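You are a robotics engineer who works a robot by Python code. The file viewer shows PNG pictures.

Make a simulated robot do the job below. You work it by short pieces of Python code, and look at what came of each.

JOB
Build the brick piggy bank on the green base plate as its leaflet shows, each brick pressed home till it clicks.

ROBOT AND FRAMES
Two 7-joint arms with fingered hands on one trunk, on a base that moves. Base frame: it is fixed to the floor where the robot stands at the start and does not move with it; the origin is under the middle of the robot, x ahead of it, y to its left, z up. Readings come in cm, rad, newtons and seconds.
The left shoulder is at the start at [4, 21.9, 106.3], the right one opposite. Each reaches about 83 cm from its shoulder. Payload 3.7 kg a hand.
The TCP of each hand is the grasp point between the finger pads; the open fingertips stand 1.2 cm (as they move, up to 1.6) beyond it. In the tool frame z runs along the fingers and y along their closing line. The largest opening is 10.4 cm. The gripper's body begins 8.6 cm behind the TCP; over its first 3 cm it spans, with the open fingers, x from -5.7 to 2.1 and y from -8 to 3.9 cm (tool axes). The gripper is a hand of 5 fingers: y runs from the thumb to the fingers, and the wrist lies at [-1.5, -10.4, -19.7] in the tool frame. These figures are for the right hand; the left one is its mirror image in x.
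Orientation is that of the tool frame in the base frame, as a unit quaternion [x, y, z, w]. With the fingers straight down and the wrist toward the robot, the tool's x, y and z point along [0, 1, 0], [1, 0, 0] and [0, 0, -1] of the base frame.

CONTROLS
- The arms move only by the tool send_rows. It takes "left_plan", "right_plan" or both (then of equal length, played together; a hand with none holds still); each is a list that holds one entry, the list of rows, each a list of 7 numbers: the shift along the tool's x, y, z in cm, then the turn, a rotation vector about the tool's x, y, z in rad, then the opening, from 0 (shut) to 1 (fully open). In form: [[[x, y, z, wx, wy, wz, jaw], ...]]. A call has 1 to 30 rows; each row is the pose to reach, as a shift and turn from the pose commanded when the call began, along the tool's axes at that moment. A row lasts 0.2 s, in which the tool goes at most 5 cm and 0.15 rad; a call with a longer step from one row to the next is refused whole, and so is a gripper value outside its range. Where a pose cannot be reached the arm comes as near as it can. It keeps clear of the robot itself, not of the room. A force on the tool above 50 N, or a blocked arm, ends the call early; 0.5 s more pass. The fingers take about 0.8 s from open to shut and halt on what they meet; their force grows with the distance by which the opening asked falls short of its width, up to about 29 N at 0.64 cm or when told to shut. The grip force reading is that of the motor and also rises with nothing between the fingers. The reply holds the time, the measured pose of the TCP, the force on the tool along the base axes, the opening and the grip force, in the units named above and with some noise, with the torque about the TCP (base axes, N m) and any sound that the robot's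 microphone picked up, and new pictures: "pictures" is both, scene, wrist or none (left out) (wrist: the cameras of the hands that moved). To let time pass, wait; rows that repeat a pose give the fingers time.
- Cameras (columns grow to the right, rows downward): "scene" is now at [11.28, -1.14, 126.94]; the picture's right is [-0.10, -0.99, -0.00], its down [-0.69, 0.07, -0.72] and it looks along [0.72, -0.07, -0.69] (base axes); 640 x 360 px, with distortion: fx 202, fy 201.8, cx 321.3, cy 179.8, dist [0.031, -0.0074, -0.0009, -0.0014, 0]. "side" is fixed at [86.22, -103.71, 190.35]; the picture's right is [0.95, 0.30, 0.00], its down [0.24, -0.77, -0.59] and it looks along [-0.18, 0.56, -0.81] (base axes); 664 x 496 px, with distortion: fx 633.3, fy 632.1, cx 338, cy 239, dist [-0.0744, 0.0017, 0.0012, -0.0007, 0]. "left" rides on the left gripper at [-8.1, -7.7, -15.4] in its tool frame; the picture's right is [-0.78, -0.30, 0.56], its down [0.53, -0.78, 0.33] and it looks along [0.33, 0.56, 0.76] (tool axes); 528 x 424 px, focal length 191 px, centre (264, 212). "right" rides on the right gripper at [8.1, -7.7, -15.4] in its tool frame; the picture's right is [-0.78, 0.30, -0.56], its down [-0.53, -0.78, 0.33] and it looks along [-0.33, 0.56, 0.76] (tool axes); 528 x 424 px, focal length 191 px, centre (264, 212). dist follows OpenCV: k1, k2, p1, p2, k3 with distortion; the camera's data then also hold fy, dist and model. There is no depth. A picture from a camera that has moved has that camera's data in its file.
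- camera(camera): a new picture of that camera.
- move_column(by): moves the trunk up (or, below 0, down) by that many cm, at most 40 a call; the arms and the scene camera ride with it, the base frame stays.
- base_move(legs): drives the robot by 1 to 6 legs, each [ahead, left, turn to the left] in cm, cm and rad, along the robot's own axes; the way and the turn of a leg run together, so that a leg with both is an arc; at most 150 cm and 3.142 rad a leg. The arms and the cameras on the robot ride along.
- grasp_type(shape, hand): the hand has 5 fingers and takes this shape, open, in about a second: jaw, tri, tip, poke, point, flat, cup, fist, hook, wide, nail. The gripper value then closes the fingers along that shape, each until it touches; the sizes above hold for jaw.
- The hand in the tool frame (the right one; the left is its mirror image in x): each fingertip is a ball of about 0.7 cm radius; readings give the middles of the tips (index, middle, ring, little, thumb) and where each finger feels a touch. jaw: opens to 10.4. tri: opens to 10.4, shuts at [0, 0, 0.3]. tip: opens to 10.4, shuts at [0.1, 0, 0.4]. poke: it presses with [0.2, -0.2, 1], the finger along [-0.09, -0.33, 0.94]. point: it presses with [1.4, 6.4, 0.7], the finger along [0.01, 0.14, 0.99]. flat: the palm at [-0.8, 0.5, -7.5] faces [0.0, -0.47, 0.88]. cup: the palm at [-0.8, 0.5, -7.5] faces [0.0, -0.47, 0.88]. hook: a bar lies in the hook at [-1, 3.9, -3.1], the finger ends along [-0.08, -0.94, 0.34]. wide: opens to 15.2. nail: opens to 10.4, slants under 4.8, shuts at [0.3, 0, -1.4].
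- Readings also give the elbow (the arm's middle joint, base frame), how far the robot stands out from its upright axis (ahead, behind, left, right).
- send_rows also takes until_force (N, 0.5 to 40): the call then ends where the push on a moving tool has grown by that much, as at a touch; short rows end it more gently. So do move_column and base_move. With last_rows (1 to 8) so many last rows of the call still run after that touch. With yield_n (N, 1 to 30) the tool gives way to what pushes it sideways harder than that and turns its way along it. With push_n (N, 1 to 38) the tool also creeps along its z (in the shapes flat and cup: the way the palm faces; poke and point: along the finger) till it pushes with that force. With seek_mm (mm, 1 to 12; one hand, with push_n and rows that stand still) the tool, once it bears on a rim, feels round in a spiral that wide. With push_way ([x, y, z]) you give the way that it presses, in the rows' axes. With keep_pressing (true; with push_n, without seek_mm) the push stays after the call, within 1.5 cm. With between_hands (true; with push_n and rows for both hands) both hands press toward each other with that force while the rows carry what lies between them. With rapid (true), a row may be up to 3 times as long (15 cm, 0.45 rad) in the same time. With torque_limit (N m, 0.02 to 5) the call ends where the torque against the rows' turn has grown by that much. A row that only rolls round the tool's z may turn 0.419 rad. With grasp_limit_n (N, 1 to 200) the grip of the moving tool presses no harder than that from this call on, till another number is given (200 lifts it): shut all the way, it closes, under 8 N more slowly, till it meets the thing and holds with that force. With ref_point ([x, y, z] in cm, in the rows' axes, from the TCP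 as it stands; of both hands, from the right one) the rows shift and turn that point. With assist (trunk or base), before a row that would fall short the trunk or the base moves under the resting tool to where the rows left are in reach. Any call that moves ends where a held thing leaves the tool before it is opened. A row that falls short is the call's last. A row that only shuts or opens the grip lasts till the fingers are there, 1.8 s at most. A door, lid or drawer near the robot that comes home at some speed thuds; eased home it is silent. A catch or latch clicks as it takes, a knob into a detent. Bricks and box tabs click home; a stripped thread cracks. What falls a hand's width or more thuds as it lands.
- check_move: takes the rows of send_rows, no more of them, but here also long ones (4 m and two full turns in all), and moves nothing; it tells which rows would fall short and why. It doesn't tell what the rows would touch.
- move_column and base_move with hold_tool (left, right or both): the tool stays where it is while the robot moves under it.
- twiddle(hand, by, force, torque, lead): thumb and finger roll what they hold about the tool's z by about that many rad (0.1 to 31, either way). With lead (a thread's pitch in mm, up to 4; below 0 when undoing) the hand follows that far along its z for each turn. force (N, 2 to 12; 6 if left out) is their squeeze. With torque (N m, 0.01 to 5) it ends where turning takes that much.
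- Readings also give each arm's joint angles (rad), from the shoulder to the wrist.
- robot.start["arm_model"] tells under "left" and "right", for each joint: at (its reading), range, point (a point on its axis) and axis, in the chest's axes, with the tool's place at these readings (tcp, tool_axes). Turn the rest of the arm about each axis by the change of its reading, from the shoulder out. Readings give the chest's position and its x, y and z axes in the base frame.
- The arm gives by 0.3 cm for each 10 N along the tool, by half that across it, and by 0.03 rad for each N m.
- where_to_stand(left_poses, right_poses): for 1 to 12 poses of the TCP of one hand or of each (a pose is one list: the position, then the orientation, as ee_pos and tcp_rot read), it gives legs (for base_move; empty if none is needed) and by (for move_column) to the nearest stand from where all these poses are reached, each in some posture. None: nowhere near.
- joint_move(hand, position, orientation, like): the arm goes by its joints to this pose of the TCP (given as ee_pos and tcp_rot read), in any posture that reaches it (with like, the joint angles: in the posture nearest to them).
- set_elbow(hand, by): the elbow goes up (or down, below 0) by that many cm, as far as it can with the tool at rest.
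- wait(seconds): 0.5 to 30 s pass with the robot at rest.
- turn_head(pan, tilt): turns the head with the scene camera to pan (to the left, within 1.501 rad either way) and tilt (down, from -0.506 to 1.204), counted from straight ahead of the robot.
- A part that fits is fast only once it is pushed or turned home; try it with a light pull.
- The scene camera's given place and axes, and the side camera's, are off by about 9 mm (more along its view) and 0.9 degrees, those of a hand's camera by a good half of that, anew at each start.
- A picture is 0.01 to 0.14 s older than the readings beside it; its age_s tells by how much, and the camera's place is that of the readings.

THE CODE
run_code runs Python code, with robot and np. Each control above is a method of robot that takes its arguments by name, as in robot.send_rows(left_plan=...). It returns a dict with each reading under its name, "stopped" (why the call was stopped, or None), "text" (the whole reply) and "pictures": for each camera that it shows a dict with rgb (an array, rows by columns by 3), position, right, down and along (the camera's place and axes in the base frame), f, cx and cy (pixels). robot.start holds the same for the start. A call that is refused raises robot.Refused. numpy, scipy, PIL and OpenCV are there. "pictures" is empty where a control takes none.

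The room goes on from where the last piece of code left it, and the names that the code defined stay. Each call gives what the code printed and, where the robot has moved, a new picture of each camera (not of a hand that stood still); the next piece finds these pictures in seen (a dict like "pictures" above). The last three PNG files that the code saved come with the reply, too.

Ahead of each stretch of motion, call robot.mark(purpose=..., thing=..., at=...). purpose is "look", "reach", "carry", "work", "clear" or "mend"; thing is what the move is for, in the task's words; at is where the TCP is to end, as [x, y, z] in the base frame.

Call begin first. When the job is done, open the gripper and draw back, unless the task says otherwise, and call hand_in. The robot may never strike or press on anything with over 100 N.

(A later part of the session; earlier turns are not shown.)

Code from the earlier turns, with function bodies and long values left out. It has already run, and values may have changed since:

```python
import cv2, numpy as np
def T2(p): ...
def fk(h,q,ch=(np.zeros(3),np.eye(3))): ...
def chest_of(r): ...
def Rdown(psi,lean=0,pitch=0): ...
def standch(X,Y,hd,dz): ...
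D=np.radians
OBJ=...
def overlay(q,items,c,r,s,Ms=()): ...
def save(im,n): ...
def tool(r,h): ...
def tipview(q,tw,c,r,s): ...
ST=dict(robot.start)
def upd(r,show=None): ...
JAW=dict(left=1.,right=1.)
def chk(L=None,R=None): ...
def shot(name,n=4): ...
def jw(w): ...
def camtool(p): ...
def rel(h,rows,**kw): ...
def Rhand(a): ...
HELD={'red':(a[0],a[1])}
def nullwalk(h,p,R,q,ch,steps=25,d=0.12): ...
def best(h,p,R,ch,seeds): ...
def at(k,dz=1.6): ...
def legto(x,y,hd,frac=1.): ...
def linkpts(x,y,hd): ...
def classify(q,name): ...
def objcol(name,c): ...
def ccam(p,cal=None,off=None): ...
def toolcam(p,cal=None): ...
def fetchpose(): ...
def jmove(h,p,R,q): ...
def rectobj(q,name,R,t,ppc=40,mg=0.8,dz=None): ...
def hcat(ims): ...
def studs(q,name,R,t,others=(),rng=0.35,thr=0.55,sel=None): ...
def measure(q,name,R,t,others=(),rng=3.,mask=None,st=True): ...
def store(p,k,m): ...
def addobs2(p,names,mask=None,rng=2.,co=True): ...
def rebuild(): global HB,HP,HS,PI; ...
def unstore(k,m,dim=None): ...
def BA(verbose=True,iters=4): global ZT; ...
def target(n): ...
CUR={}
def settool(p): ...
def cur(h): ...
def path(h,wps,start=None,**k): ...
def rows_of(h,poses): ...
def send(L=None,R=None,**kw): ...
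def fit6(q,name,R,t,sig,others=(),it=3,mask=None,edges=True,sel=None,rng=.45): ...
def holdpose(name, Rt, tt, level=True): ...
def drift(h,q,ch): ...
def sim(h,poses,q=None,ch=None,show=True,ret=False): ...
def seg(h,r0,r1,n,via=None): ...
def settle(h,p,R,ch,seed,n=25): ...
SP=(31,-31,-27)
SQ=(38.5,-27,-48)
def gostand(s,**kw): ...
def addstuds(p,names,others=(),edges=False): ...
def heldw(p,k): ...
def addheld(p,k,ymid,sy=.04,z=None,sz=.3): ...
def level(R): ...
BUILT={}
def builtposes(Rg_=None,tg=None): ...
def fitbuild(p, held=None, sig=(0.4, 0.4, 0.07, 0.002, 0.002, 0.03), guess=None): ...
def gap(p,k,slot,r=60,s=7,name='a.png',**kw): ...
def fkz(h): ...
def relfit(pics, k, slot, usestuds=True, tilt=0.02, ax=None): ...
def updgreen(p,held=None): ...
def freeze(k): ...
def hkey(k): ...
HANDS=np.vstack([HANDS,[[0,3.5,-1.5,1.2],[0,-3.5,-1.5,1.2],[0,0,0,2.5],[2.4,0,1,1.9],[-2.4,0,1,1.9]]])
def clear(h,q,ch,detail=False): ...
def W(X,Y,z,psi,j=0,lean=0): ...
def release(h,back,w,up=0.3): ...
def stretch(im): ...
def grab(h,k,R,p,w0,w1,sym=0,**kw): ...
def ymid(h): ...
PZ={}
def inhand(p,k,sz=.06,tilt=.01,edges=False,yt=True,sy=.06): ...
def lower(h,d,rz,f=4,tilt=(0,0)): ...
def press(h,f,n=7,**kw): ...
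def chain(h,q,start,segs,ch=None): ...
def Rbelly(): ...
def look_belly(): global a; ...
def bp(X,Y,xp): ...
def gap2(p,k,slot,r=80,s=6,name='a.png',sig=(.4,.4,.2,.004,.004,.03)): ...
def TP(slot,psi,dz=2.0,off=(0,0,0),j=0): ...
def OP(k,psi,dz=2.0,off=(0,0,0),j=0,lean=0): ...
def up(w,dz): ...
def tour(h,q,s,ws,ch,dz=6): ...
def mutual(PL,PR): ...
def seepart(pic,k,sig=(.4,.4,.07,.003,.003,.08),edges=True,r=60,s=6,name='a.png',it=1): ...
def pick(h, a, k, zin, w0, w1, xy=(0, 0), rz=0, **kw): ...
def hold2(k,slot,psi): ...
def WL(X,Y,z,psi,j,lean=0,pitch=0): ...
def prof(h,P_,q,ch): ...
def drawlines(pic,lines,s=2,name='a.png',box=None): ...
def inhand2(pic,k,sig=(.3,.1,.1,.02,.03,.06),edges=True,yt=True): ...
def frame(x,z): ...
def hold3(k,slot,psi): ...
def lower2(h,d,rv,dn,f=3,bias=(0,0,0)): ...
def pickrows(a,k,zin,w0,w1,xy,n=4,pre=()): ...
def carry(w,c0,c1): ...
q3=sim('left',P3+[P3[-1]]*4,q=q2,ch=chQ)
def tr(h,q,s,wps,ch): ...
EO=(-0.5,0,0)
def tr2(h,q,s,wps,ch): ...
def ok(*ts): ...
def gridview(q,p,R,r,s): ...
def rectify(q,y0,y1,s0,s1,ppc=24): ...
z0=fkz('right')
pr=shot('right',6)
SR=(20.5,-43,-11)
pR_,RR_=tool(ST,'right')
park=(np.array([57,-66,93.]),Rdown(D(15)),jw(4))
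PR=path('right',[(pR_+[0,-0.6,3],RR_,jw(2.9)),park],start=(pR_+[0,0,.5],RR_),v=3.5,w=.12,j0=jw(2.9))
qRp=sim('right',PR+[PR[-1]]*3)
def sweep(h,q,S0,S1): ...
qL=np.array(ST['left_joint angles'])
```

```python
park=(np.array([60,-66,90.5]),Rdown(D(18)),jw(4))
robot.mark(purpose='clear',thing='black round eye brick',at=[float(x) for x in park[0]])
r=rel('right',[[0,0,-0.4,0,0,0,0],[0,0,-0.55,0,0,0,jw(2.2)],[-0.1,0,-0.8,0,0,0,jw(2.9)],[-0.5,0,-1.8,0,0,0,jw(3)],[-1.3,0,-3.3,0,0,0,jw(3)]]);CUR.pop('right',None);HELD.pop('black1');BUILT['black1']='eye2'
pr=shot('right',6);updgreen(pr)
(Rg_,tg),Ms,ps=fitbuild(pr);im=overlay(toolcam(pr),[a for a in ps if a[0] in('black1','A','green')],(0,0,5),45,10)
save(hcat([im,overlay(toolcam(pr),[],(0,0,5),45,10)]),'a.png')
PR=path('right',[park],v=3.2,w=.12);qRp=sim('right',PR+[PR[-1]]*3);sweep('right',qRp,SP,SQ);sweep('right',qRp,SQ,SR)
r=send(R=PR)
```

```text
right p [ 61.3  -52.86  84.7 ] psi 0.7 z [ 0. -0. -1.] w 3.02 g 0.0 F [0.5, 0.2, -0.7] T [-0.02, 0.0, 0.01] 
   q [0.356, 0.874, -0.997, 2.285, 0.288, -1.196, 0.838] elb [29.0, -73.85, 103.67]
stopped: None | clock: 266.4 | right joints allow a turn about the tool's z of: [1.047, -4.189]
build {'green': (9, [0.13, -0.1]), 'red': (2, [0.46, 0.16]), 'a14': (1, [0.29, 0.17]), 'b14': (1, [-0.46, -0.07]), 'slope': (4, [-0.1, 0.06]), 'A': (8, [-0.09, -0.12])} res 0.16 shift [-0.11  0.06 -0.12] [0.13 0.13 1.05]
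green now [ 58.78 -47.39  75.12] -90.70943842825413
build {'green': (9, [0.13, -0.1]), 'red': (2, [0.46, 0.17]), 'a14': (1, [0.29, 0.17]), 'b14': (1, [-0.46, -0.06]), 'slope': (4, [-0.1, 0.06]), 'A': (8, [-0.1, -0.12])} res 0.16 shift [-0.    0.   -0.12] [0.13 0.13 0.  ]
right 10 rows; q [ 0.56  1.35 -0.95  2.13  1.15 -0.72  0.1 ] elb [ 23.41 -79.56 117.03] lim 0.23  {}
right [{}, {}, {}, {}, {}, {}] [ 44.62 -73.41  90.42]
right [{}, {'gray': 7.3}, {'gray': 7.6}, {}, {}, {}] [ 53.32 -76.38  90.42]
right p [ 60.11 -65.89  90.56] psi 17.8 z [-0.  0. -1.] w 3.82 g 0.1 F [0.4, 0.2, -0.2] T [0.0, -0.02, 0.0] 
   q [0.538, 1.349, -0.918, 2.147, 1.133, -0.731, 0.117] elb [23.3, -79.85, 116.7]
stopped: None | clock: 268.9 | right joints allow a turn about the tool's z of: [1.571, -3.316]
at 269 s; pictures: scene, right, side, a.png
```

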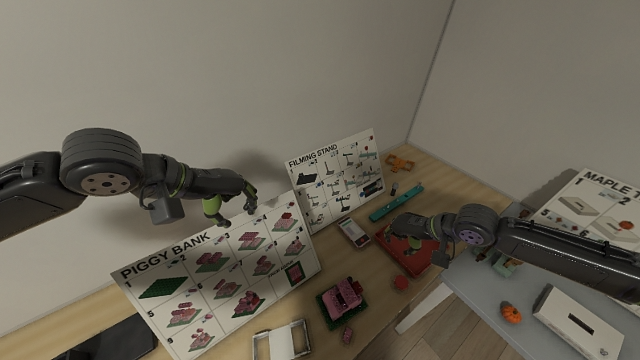

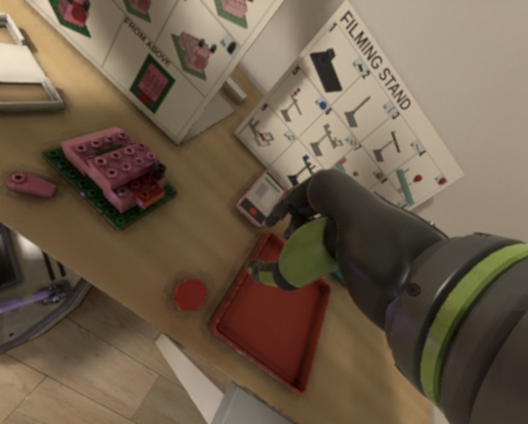

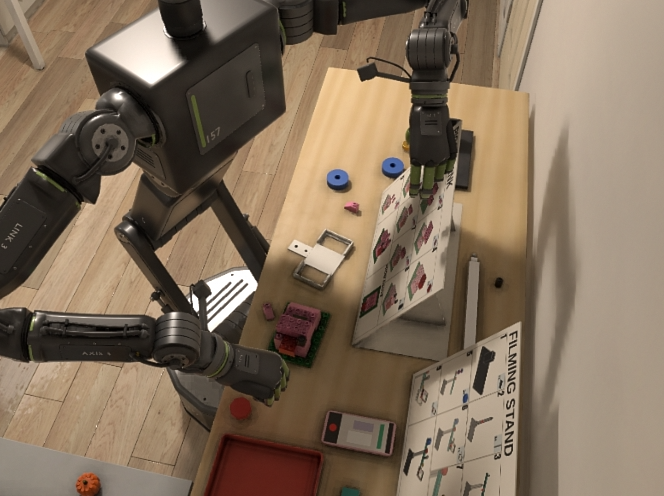

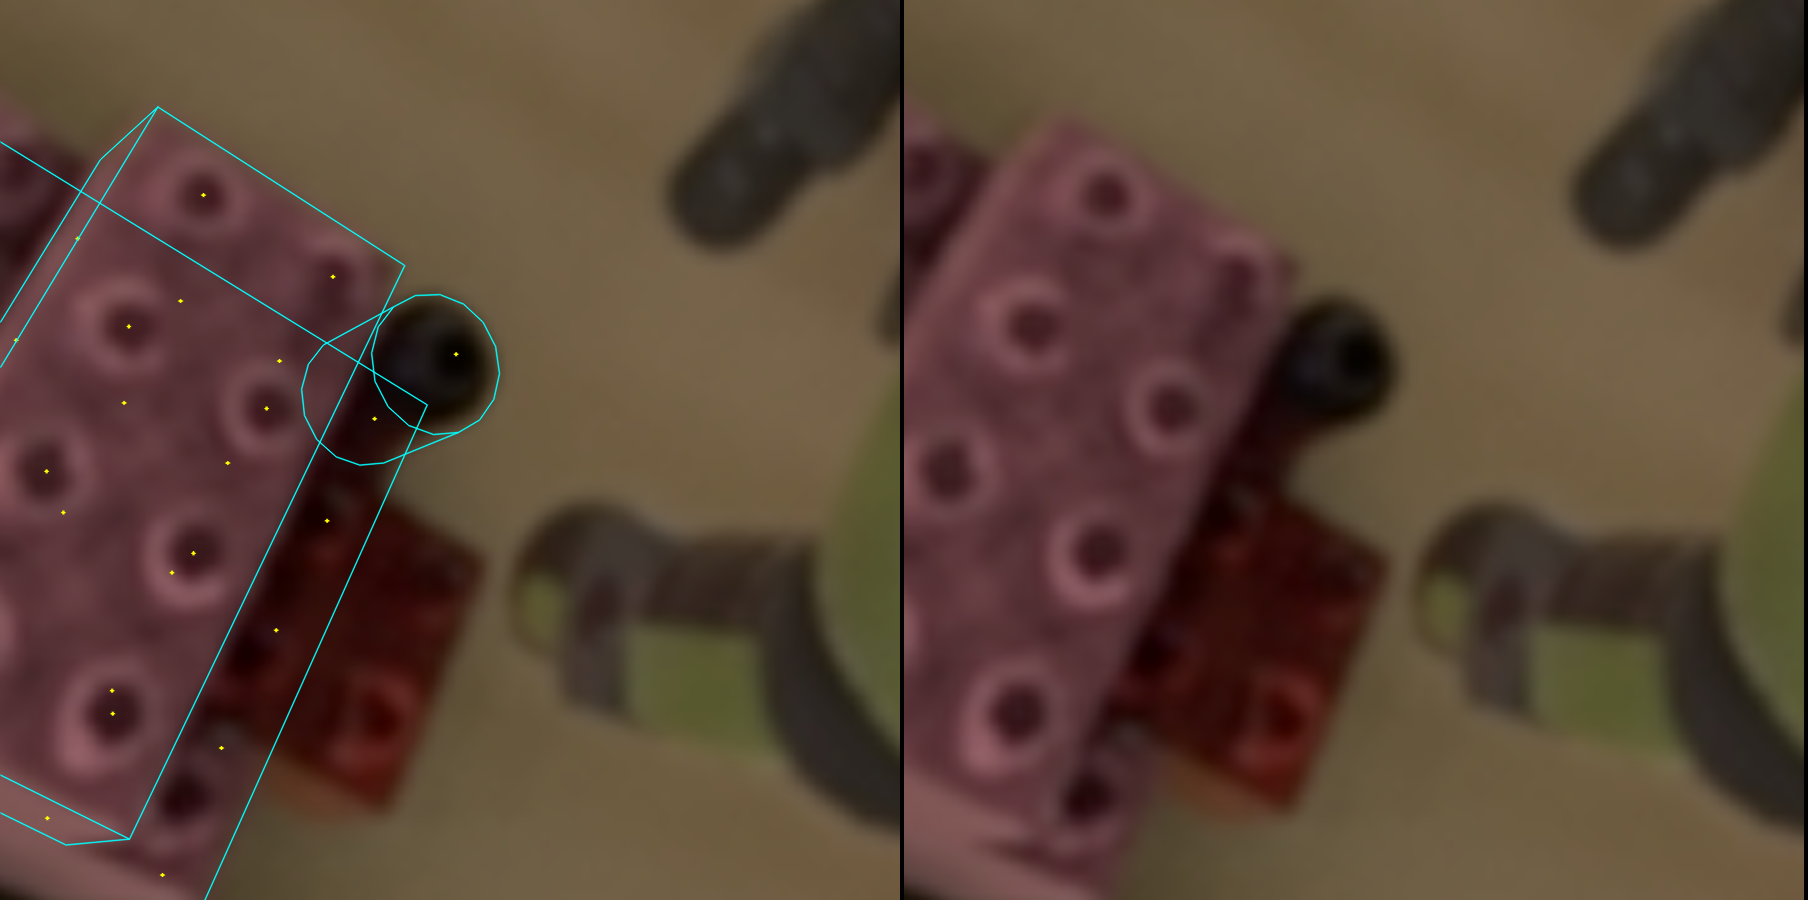

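```python
robot.mark(purpose='reach',thing='second black round eye brick',at=[float(OBJ['black2'][0]),float(OBJ['black2'][1]),77.0])
r=upd(robot.grasp_type(shape='tip',hand='left'),['left']);JAW['left']=1.0
r=gostand(SQ)
Y=T2([*OBJ['black2'][:2],0])[1];Xb=T2([*OBJ['black2'][:2],0])[0];print(Xb,Y)
for psi,dx in((-82,0),(-84,0),(-86,0),(-80,0)):
    P2=path('left',[WL(87.8,Y,106.5,psi-4,.4),WL(Xb-1.6,Y,96,psi-1,.33),WL(Xb-.2,Y,85.5,psi,.31),WL(Xb,Y,77,psi,.31)],v=4.3,w=.135);print(psi);q2=sim('left',P2+[P2[-1]]*6)
```

```text
left p [ 76.02 -29.54 109.04] psi -70.1 z [-0.   -0.01 -1.  ] w 10.34 g 0.0 F [0.7, -0.4, 0.2] T [0.01, 0.0, 0.01] 
   q [1.52, 1.037, -1.312, 2.218, 1.461, -1.143, 0.363] elb [71.42, 9.54, 122.88]
stopped: None | clock: 269.8
left p [ 79.51 -40.35 108.92] psi -91.1 z [-0. -0. -1.] w 10.38 g 0.0 F [-1.0, 0.0, 0.0] T [0.0, 0.0, -0.03] 
   q [1.52, 1.037, -1.312, 2.217, 1.461, -1.143, 0.363] elb [89.43, -2.21, 123.04]
right p [ 51.53 -68.49  90.51] psi -3.3 z [-0.  0. -1.] w 3.83 g 0.0 F [0.8, 0.2, -0.4] T [0.01, 0.0, -0.01] 
   q [0.538, 1.349, -0.918, 2.145, 1.134, -0.731, 0.117] elb [12.45, -68.06, 116.84]
stopped: None | clock: 271.8
[ 3.85  7.44 -0.37] now [ 38.64 -26.89   0.  ] -48.300342129528396
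93.32516855190694 -32.480875178127235
-82
left 20 rows; q [ 0.81  1.27 -1.53  1.56  1.93 -0.32 -0.85] elb [ 84.75   6.91 115.71] lim 0.25  {'leaf': (2.2, 26, 10), 'wall': (1.4, 14, 11), 'strut': (5.1, 26, 13)}
-84
left 20 rows; q [ 0.8   1.26 -1.51  1.55  1.98 -0.35 -0.93] elb [ 84.74   6.84 115.54] lim 0.25  {'leaf': (2.5, 26, 10), 'wall': (1.2, 14, 10), 'strut': (5.4, 26, 13)}
-86
left 20 rows; q [ 0.79  1.26 -1.49  1.53  2.03 -0.38 -1.01] elb [ 84.74   6.75 115.38] lim 0.26  {'leaf': (2.7, 26, 10), 'wall': (0.9, 14, 10), 'strut': (5.6, 26, 13)}
-80
left 20 rows; q [ 0.82  1.27 -1.56  1.58  1.86 -0.29 -0.75] elb [ 84.76   6.96 115.87] lim 0.24  {'leaf': (2.0, 26, 10), 'wall': (1.7, 14, 11), 'strut': (4.9, 26, 13)}
at 272 s; pictures: scene, right, left, side
```

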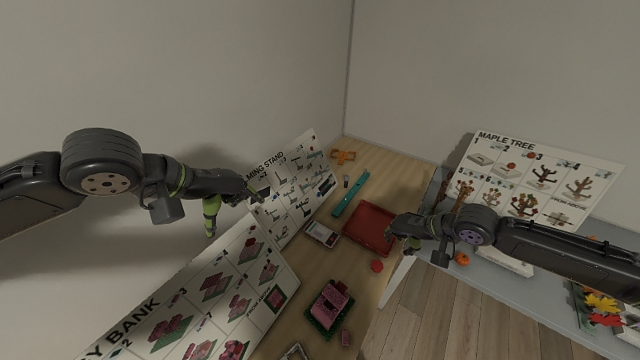

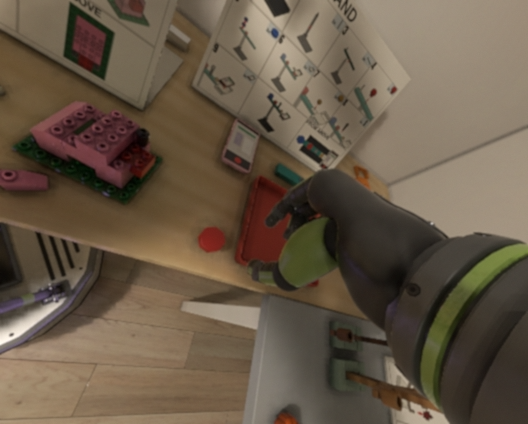

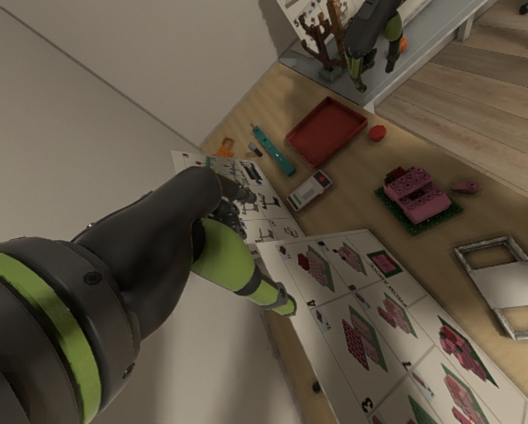

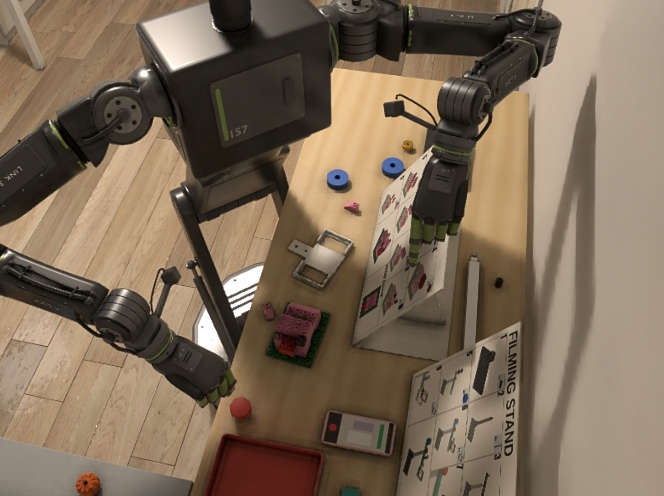

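```python
P2=path('left',[WL(87.6,Y,106.5,-86,.45),WL(91.6,Y,96,-82,.33),WL(92.9,Y,87,-77,.31),WL(Xb,Y,82.5,-75,.31),WL(Xb,Y,77,-75,.31)],v=4.0,w=.135)
q2=prof('left',P2+[P2[-1]]*3,np.array(ST['left_joint angles']),chest_of(ST));print(HANDS)
```

```text
0 [ 75.94 -46.71 108.91] -91 [ 1.51  1.09 -1.31  2.23  1.48 -1.13  0.33] {}
1 [ 77.55 -44.14 108.85] -90 [ 1.5   1.2  -1.29  2.26  1.53 -1.12  0.25] {}
2 [ 79.6  -40.95 108.68] -90 [ 1.48  1.33 -1.28  2.27  1.6  -1.1   0.13] {}
3 [ 81.75 -37.84 108.38] -89 [ 1.46  1.46 -1.28  2.26  1.68 -1.07 -0.  ] {}
4 [ 84.08 -34.89 107.86] -88 [ 1.44  1.57 -1.28  2.23  1.75 -1.05 -0.14] {'leaf': (3.8, 31)}
5 [ 86.91 -32.63 106.85] -86 [ 1.41  1.64 -1.31  2.16  1.8  -1.03 -0.28] {}
6 [ 89.24 -32.45 104.04] -85 [ 1.36  1.63 -1.36  2.09  1.78 -0.95 -0.34] {}
7 [ 90.49 -32.46 100.46] -83 [ 1.3   1.61 -1.42  2.05  1.74 -0.84 -0.37] {'wall': (3.6, 14)}
8 [ 91.43 -32.48  96.78] -82 [ 1.24  1.58 -1.48  2.    1.71 -0.74 -0.4 ] {'wall': (2.9, 14)}
9 [ 92.13 -32.48  93.05] -80 [ 1.18  1.54 -1.54  1.95  1.67 -0.63 -0.39] {'wall': (2.6, 14)}
10 [ 92.64 -32.48  89.29] -78 [ 1.12  1.5  -1.59  1.89  1.62 -0.52 -0.36] {'leaf': (2.9, 26), 'wall': (2.4, 14)}
11 [ 93.08 -32.48  85.53] -76 [ 1.06  1.44 -1.63  1.82  1.57 -0.41 -0.33] {'leaf': (1.4, 26), 'wall': (2.4, 14)}
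12 [ 93.33 -32.48  81.74] -75 [ 0.99  1.37 -1.66  1.74  1.55 -0.32 -0.32] {'leaf': (2.7, 26), 'wall': (2.2, 17)}
13 [ 93.33 -32.48  78.71] -75 [ 0.94  1.32 -1.67  1.66  1.59 -0.25 -0.37] {'wall': (2.2, 17)}
14 [ 93.33 -32.48  77.  ] -75 [ 0.9   1.28 -1.67  1.61  1.63 -0.22 -0.43] {'wall': (2.2, 17)}
15 [ 93.33 -32.48  77.  ] -75 [ 0.89  1.28 -1.66  1.61  1.63 -0.22 -0.43] {'wall': (2.2, 17)}
16 [ 93.33 -32.48  77.  ] -75 [ 0.88  1.28 -1.65  1.61  1.63 -0.22 -0.43] {'wall': (2.2, 17)}
17 [ 93.33 -32.48  77.  ] -75 [ 0.87  1.28 -1.64  1.61  1.62 -0.23 -0.43] {'wall': (2.2, 17)}
[[  0.6   1.5  -7.    1.8]
 [ -1.5   1.5  -7.    1.8]
 [ -4.    1.2  -7.    1.8]
 [ -4.    2.3  -4.    1.6]
 [ -1.5   2.5  -4.    1.6]
 [  0.8   4.   -4.    1.4]
 [ -0.5  -1.5 -10.    2.7]
 [ -3.   -1.5 -10.    2.7]
 [ -1.5  -5.  -12.5   3.5]
 [ -1.5  -7.5 -15.7   3.8]
 [  0.   -5.   -6.    1.8]
 [  8.1  -7.9 -15.9   2.4]
 [  5.   -8.5 -17.    1.5]
 [  0.    3.5  -1.5   1.2]
 [  0.   -3.5  -1.5   1.2]
 [  0.    0.    0.    2.5]
 [  2.4   0.    1.    1.9]
 [ -2.4   0.    1.    1.9]]
at 272 s; pictures: none, as the robot has not moved
```

```python
P2=path('left',[WL(87.6,Y,106.5,-86,.45),WL(91.6,Y,96,-82,.33),WL(92.9,Y,87,-80,.31),WL(Xb,Y,80.5,-78,.31)],v=3.8,w=.135)
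sim('left',P2+[P2[-1]]*2)
r=send(L=P2,grasp_limit_n=7.5)
pl=shot('left',6);a=seepart(pl,'black2',r=45,s=10,it=2)
```

```text
left 17 rows; q [ 0.94  1.35 -1.63  1.68  1.7  -0.32 -0.52] elb [ 84.53   8.19 118.11] lim 0.24  {'leaf': (1.8, 26, 12), 'wall': (1.9, 14, 12), 'strut': (5.7, 26, 14)}
left p [ 96.31 -23.02  80.76] psi -78.1 z [ 0. -0. -1.] w 3.05 g 0.1 F [0.5, 0.3, -0.2] T [-0.02, 0.0, -0.04] 
   q [0.974, 1.347, -1.655, 1.681, 1.728, -0.314, -0.545] elb [84.24, 8.24, 118.54]
stopped: None | clock: 275.9 | left joints allow a turn about the tool's z of: [0.0, 0.0]
black2 t [-0.23 -0.21  5.9 ] turn [-0.01  0.   -5.73] pts 27 studs 0 res 0.27
black2 t [-0.23 -0.2   5.92] turn [ 0.   -0.   -7.25] pts 26 studs 0 res 0.19
black2 at [ 96.14 -22.89  74.95] yaw 2.3
at 276 s; pictures: scene, left, side, a.png
```

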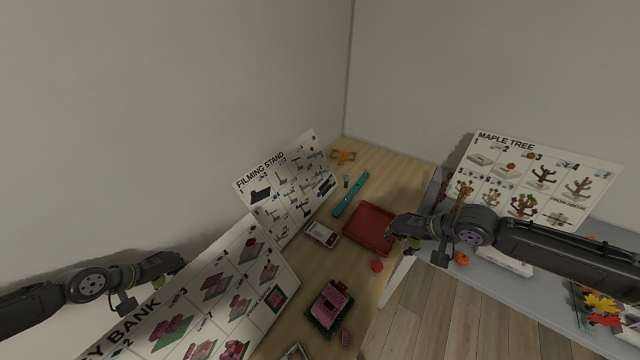

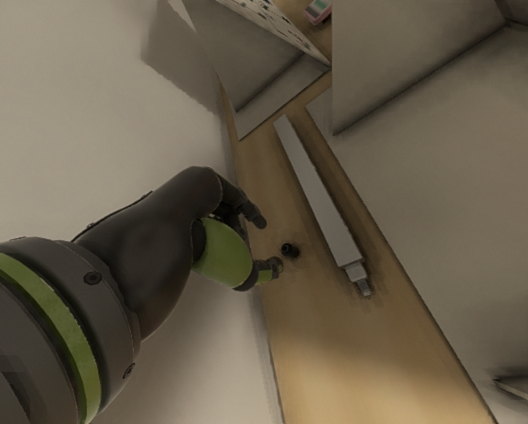

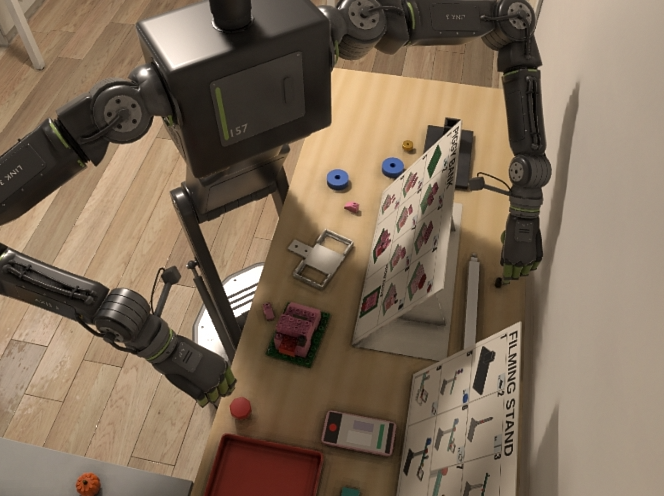

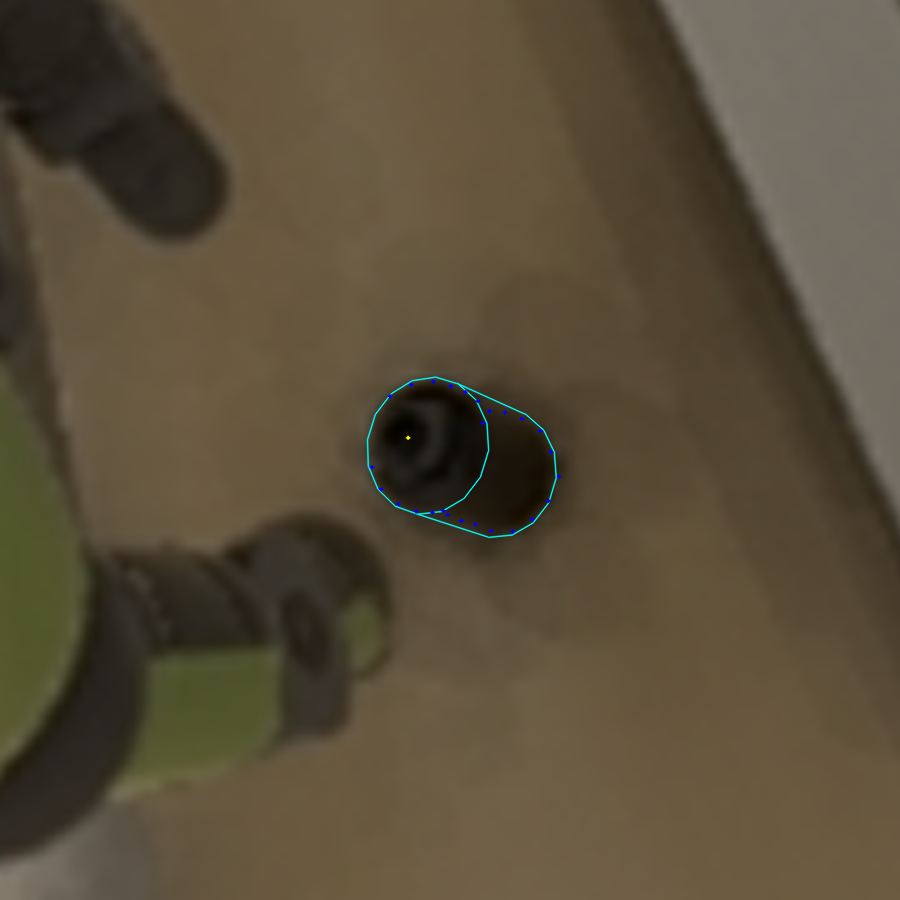

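```python
print(np.array(ST['left_fingertips'])[[0,4]])
dd=a[1]-np.array([-0.1,-0.08,2.0]);z0=fkz('left')
r=rel('left',[[dd[0]*min(1,2*x),dd[1]*min(1,2*x),dd[2]*x,0,0,0,jw(2.8)] for x in(.33,.65,.88,1)]);CUR.pop('left',None);print(fkz('left')-z0)
pl=shot('left',6);a=seepart(pl,'black2',r=45,s=10,it=2);print(np.array(ST['left_fingertips'])[[0,4]])
save(tipview(toolcam(pl),pl['tips'][[0,4]],(0,0,1),45,10),'b.png')
```

```text
[[-0.13  2.27  0.43]
 [ 0.04 -2.35  0.23]]
left p [ 96.25 -22.88  76.85] psi -78.1 z [ 0. -0. -1.] w 2.74 g 0.1 F [-0.3, 0.0, 0.4] T [-0.01, 0.02, 0.01] 
   q [0.867, 1.276, -1.628, 1.583, 1.843, -0.243, -0.691] elb [84.65, 6.97, 116.4]
stopped: None | clock: 277.0 | left joints allow a turn about the tool's z of: [0.0, 0.0]
[-0.17  0.11 -3.88]
black2 t [-0.04  0.02  1.88] turn [ 0.02 -0.01  0.01] pts 33 studs 0 res 0.48
black2 t [-0.05  0.03  1.88] turn [ 0.02 -0.02  0.02] pts 33 studs 0 res 0.56
black2 at [ 96.01 -22.91  74.99] yaw 2.2
[[-0.06  2.14  0.42]
 [ 0.03 -2.16  0.26]]
at 277 s; pictures: scene, left, side, a.png, b.png
```

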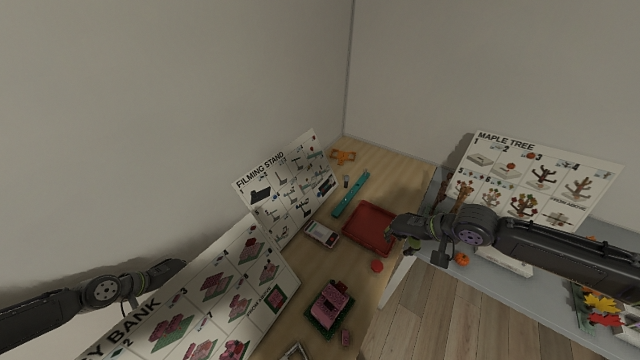

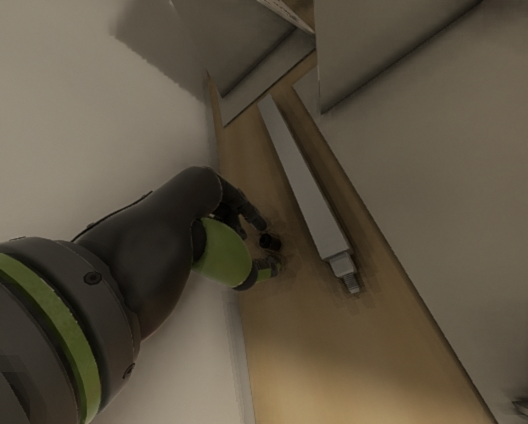

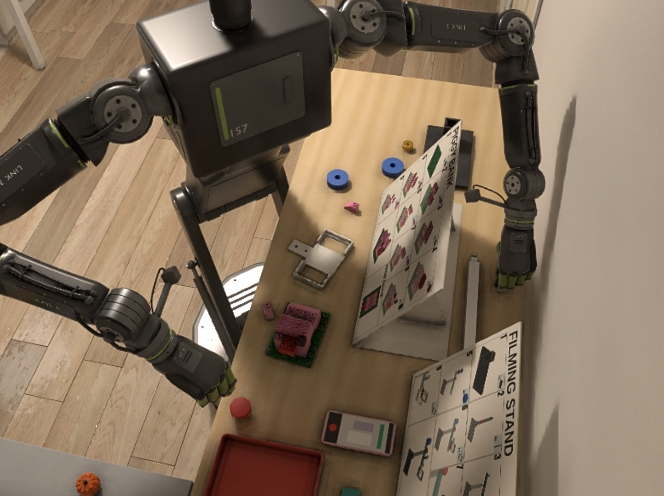

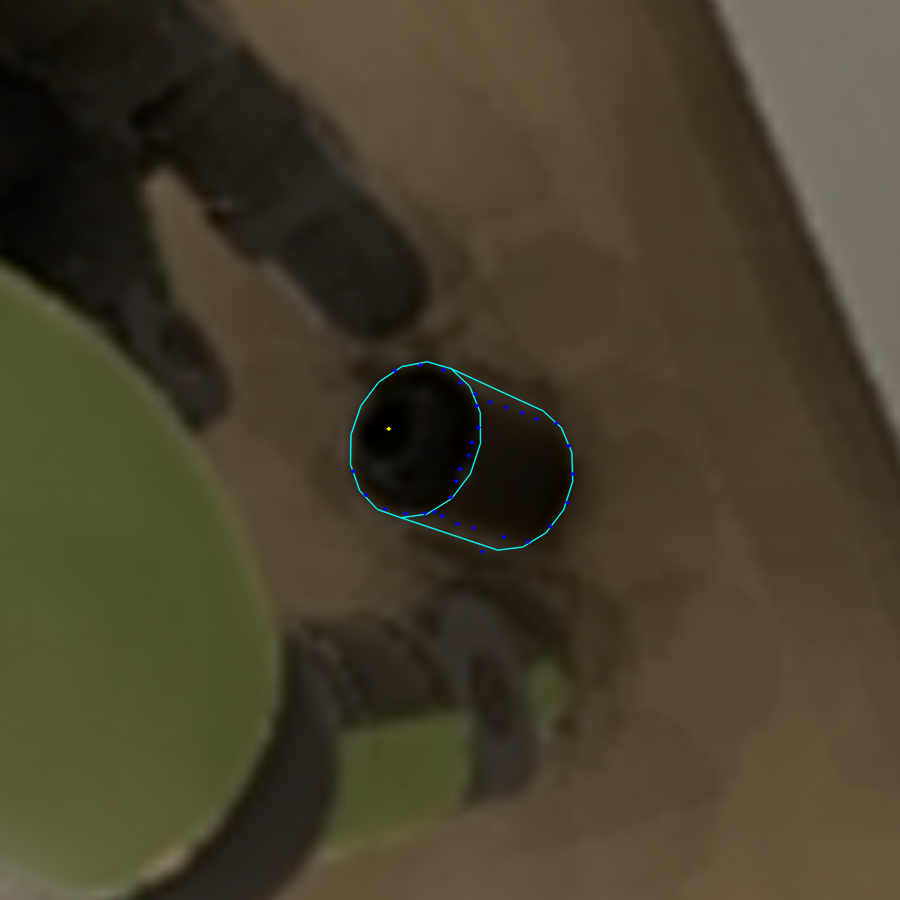

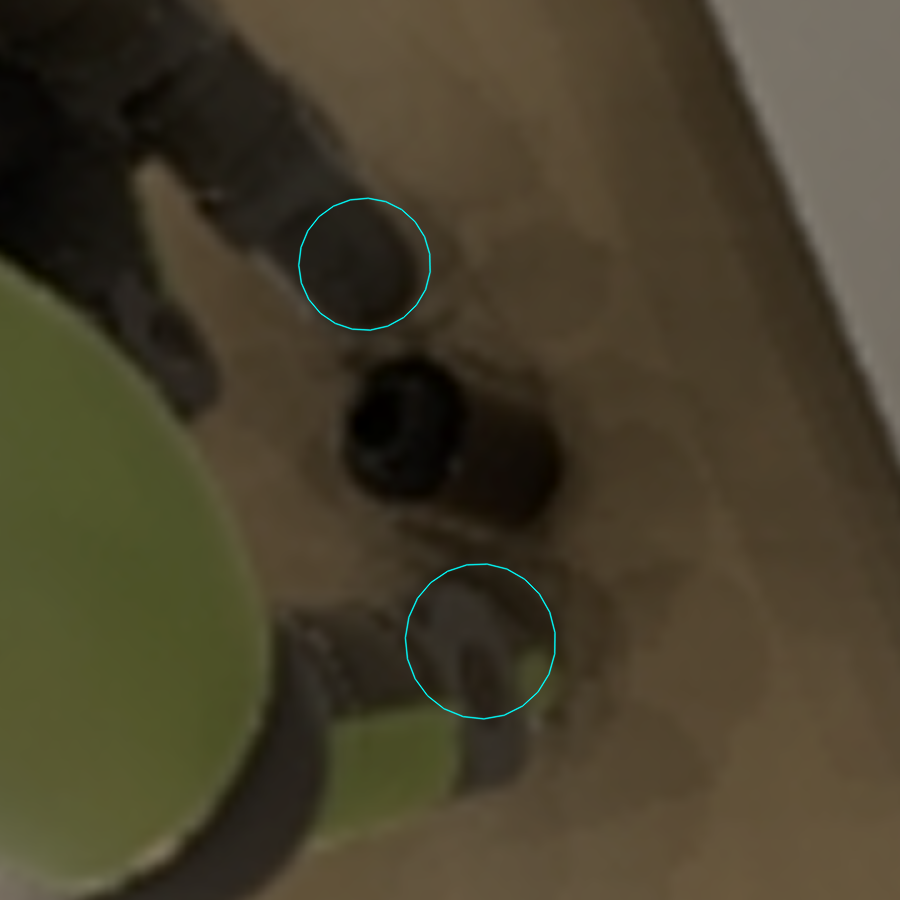

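```python
r=rel('left',[[0,0.03,-0.06,0,0,0,jw(1.9)],[0,0.03,-0.06,0,0,0,0]],grasp_limit_n=7.5);CUR.pop('left',None)
HELD['black2']=(np.diag([1.,-1,-1]),np.array([-0.05,-0.05,1.93]));PZ['black2']=1.93
pl=shot('left',6);a=inhand(pl,'black2',edges=True);save(overlay(toolcam(pl),[('black2',a[0],a[1])],(0,0,1),45,10,[a[2]]),'a.png')
```

```text
left p [ 96.26 -22.87  76.89] psi -78.1 z [ 0. -0. -1.] w 1.56 g 7.3 F [-0.5, -1.2, -0.1] T [-0.02, -0.02, 0.02] 
   q [0.869, 1.276, -1.63, 1.585, 1.84, -0.243, -0.689] elb [84.65, 6.97, 116.4]
stopped: None | clock: 278.9 | left_touch: [[-0.12, 0.71, 0.35], -, -, -, [-0.15, -0.77, 0.17]] | left joints allow a turn about the tool's z of: [0.0, 0.0]
black2 t [-0.09 -0.01  1.93] turn [ 0.28  0.08 -0.54] pts 31 studs 0 res 0.69
at 279 s; pictures: scene, left, side, a.png
```

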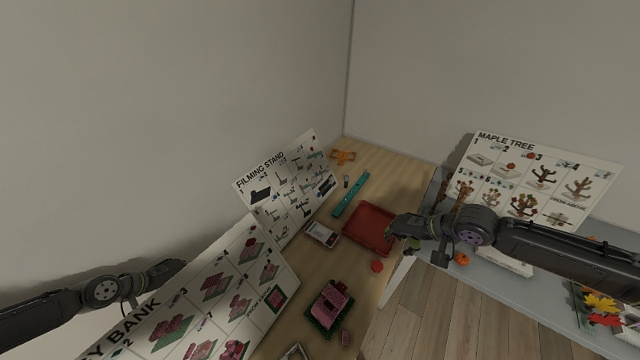

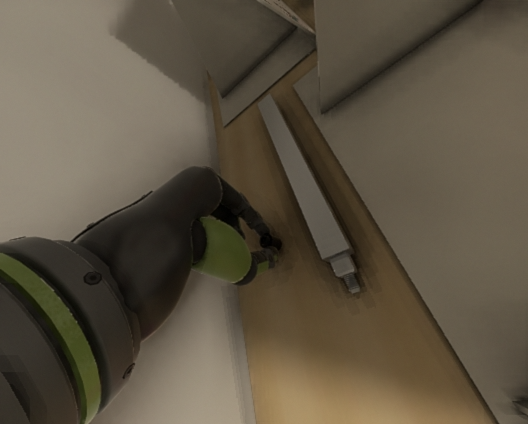

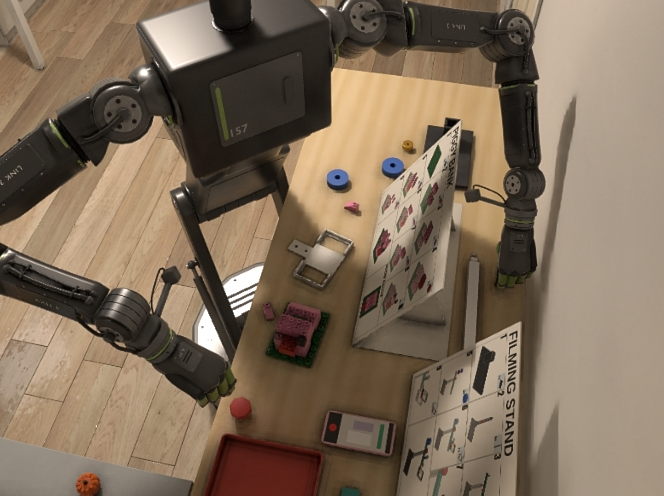

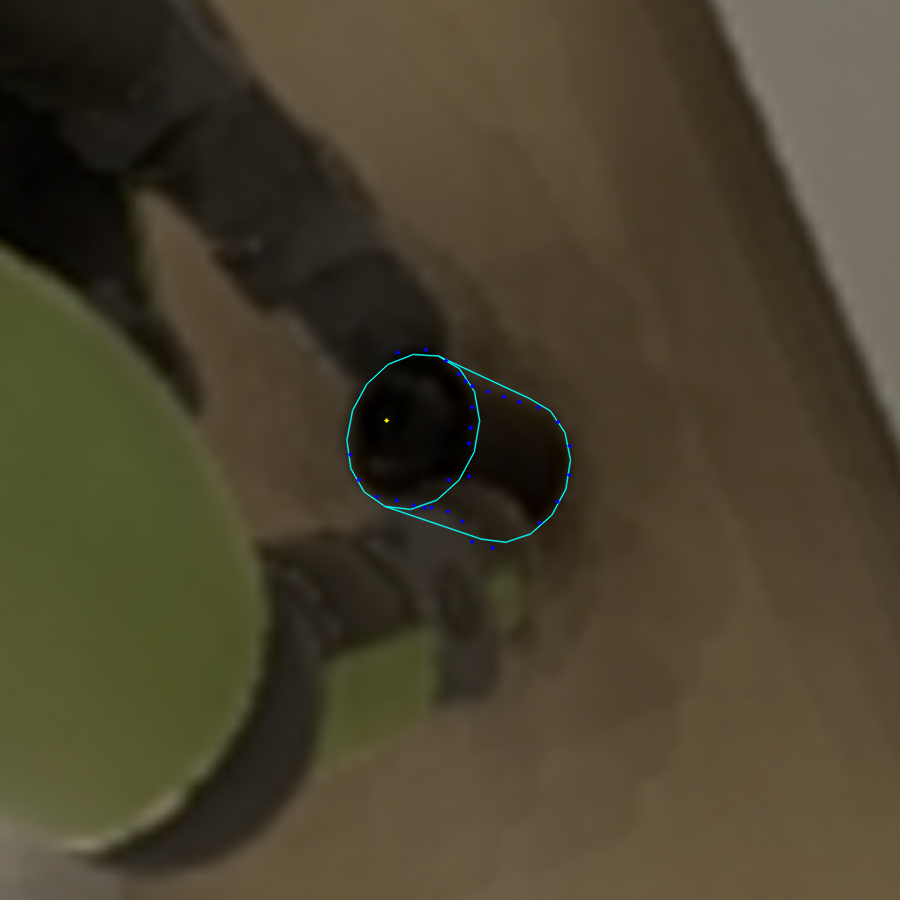

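```python
e1=TP('eye1',-180.7,dz=3.3,off=(0.7,0,0))
robot.mark(purpose='carry',thing='second black round eye brick',at=[float(x) for x in e1[0]])
P3=path('left',[WL(Xb-.1,Y,80.5,-78.5,0),WL(92.9,Y,87,-80,0),WL(91.6,Y,96,-82,0),WL(88,Y,106,-87,0),WL(85,Y-1,108.7,-92,0)],v=3.8,w=.135)
q3=sim('left',P3+[P3[-1]]*3);sweep('left',q3,SQ,SR)
r=send(L=P3)
pl=shot('left',6);a=inhand(pl,'black2',edges=True);save(overlay(toolcam(pl),[('black2',a[0],a[1])],(0,0,1),45,10,[a[2]]),'a.png')
```

```text
left 14 rows; q [ 1.38  1.59 -1.2   2.18  1.86 -1.09 -0.3 ] elb [ 81.07  13.31 124.04] lim 0.33  {'leaf': (1.7, 26, 2), 'strut': (5.1, 26, 0), 'wall': (1.9, 14, 2)}
left [{'leaf': 4.7, 'wall': 7.4}, {'leaf': 4.0}, {'leaf': 4.0}, {'leaf': 5.3}, {}, {}] [ 61.53 -20.07 108.39]
left p [ 87.72 -24.78 108.67] psi -91.9 z [-0.01 -0.   -1.  ] w 1.36 g 7.7 F [0.4, -0.4, 0.3] T [-0.02, 0.0, -0.03] 
   q [1.33, 1.602, -1.154, 2.176, 1.873, -1.093, -0.316] elb [80.49, 13.13, 124.18]
stopped: None | clock: 281.9 | left_touch: [[-0.12, 0.73, 0.39], -, -, -, [-0.03, -0.84, 0.35]] | left joints allow a turn about the tool's z of: [3.142, -2.793]
black2 t [-0.09 -0.    1.92] turn [ 0.33  0.25 -0.93] pts 27 studs 0 res 0.41
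at 282 s; pictures: scene, left, side, a.png
```

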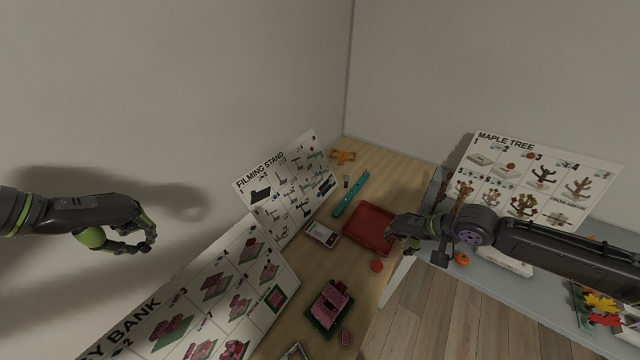

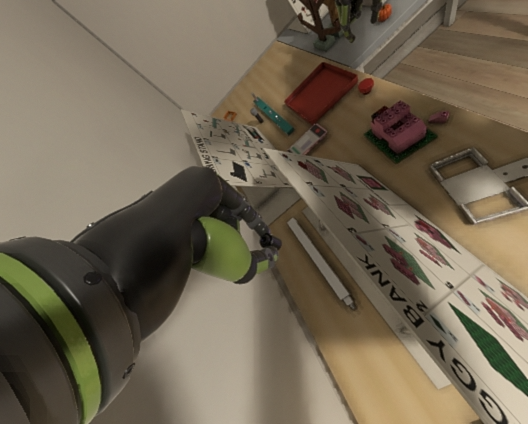

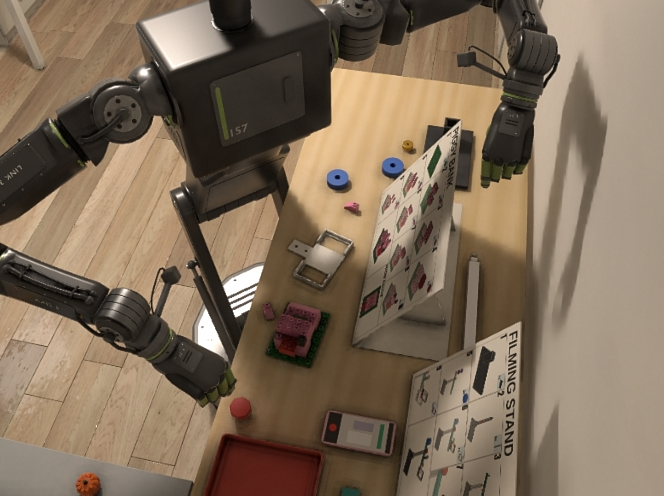

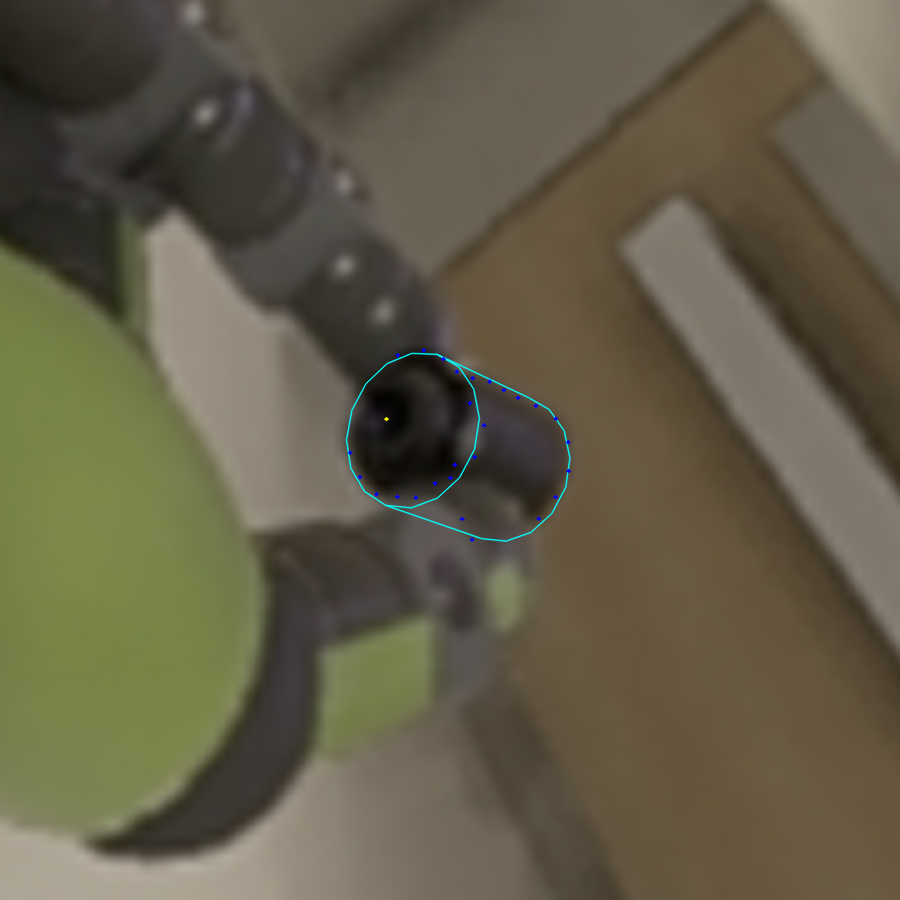

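```python
q3=np.array(ST['left_joint angles']);chQ=chest_of(ST);s3=tool(ST,'left')
for S in [(20.5,-43,-11),(19,-44,-11),(21,-45,-7),(22,-46,-5),(18,-42,-14),(20,-48,-6)]:
    ch=standch(*S,17);s=carry(s3,chQ,ch);e1=TP('eye1',-180.7);a=T2(s[0])
    q,s,t1=tr('left',q3,s,[W((a[0]+52)/2,(a[1]-58)/2,101,-112),W(50.7,-59,89,-172),e1],ch)
    o=OP('ear2',-143.6,1.8,EO);q,s,t2=tr('left',q,s,[up(e1,5),up(o,12),o],ch)
    p=TP('ear1',-180.7,1.8,EO);q,s,t3=tr('left',q,s,[up(o,9),up(p,3),p],ch)
    o=OP('ear1',-102.4,1.8,EO);q,s,t4=tr('left',q,s,[up(p,4),up(o,9),o],ch)
    p=TP('ear2',-.7,1.8,EO);q,s,t5=tr('left',q,s,[up(o,9),up(p,4),p],ch)
    print(S,'eye',t1,'| pick',t2,'| near',t3,'| pick',t4,'| far',t5,np.round(q,2))
```

```text
(20.5, -43, -11) eye  6.7self  lim0.33 | pick  7.2self  lim0.34 | near  9.0      lim0.44 | pick  2.1leaf  lim0.45 | far  2.8leaf  lim0.16 [ 0.69  0.16 -1.41  1.87  0.06 -1.76  1.48]
(19, -44, -11) eye  7.1self  lim0.33 | pick  7.6self  lim0.37 | near  9.0      lim0.43 | pick  2.1leaf  lim0.46 | far  2.8leaf  lim0.20 [ 0.72  0.2  -1.41  1.87  0.1  -1.73  1.49]
(21, -45, -7) eye  6.5self  lim0.31 | pick  7.0self  lim0.33 | near  9.0      lim0.42 | pick  2.1leaf  lim0.43 | far  2.8leaf  lim0.18 [ 0.68  0.16 -1.43  1.89  0.06 -1.74  1.45]
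(22, -46, -5) eye  6.5self  lim0.31 | pick  6.9self  lim0.32 | near  9.0      lim0.41 | pick  2.1leaf  lim0.42 | far  2.8leaf  lim0.17 [ 0.65  0.16 -1.43  1.92  0.03 -1.75  1.42]
(18, -42, -14) eye  7.0self  lim0.33 | pick  7.5self  lim0.36 | near  9.0      lim0.43 | pick  2.1leaf  lim0.46 | far  2.8leaf  lim0.20 [ 0.75  0.19 -1.4   1.82  0.12 -1.73  1.51]
(20, -48, -6) eye  7.5self  lim0.33 | pick  8.0self  lim0.40 | near  9.0      lim0.43 | pick  2.1leaf  lim0.46 | far  2.8leaf  lim0.22 [ 0.7   0.25 -1.43  1.95  0.09 -1.71  1.44]
at 282 s; pictures: none, as the robot has not moved
```

```python
SR=(19.5,-44,-11)
sweep('right',np.array(ST['right_joint angles']),SQ,SR);sweep('left',q3,SQ,SR)
r=gostand(SR)
pr=shot('right',6);updgreen(pr)
Rt,tt=target('eye1');Rl=Rdown(OBJ['green'][2]-np.pi/2);hv=(tt+Rt@[0.7,0,1.3]-Rl@HELD['black2'][1],Rl,0)
a=T2(tool(ST,'left')[0]);print(a)
PL=path('left',[W((a[0]+52)/2,(a[1]-58)/2,101,-112),(hv[0]+Rt@[1.2,0,5.5],Rdown(D(-172)),0),hv],v=4.0,w=.135);sim('left',PL+[PL[-1]]*3)
pr_=tool(ST,'right');mutual(PL,[(pr_[0],pr_[1],0)]*len(PL));chk(L=PL)
```

```text
right [{}, {'gray': 7.3}, {'gray': 7.2}, {}, {}, {}] [ 52.21 -77.11  90.38]
left [{'leaf': 4.8, 'wall': 7.3}, {'leaf': 4.1}, {'leaf': 4.0}, {'leaf': 5.7}, {}, {}] [ 60.39 -20.85 108.47]
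left p [ 62.11 -14.55 108.81] psi -54.7 z [-0.01  0.   -1.  ] w 1.51 g 7.7 F [0.4, -0.2, -0.8] T [-0.02, -0.01, -0.01] 
   q [1.332, 1.599, -1.148, 2.176, 1.869, -1.103, -0.309] elb [33.26, 11.28, 124.11]
right p [ 59.8  -71.34  90.74] psi 34.1 z [-0.01 -0.   -1.  ] w 3.83 g 0.1 F [0.5, 0.7, 0.1] T [-0.01, -0.02, -0.02] 
   q [0.541, 1.347, -0.916, 2.145, 1.14, -0.737, 0.115] elb [28.35, -94.8, 117.1]
stopped: None | clock: 284.2 | left_touch: [[-0.08, 0.84, 0.32], -, -, -, [-0.08, -0.83, 0.18]]
[ -8.31 -24.78   0.65] now [ 19.07 -44.25   0.  ] -10.657014989433312
build {'green': (6, [0.07, 0.16]), 'red': (2, [-0.17, 0.02]), 'slope': (4, [-0.04, -0.04]), 'A': (8, [-0.05, -0.03])} res 0.14 shift [ 0.08  0.14 -0.04] [-0.03  0.16 -0.29]
green now [ 58.85 -47.25  75.05] -90.41687952442412
[ 60.33 -20.74 108.81]
left 22 rows; q [ 1.14 -0.07 -1.65  1.09  1.82 -1.55 -1.92] elb [ 57.69 -26.7  110.41] lim 0.33  {'self': (6.9, 3, 18)}
between arms [42. 42. 42. 41. 38. 36. 33. 31. 29. 25. 22. 18. 15. 13. 11. 10.  9. 10. 10.]
every row is in reach
left fingertips at the last pose, as now bent (base frame): [[55.2, -52.0, 83.0], [56.6, -52.9, 89.2], [56.8, -54.6, 90.0], [56.9, -55.8, 90.4], [57.7, -52.0, 83.2]]
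at 284 s; pictures: scene, right, left, side
```

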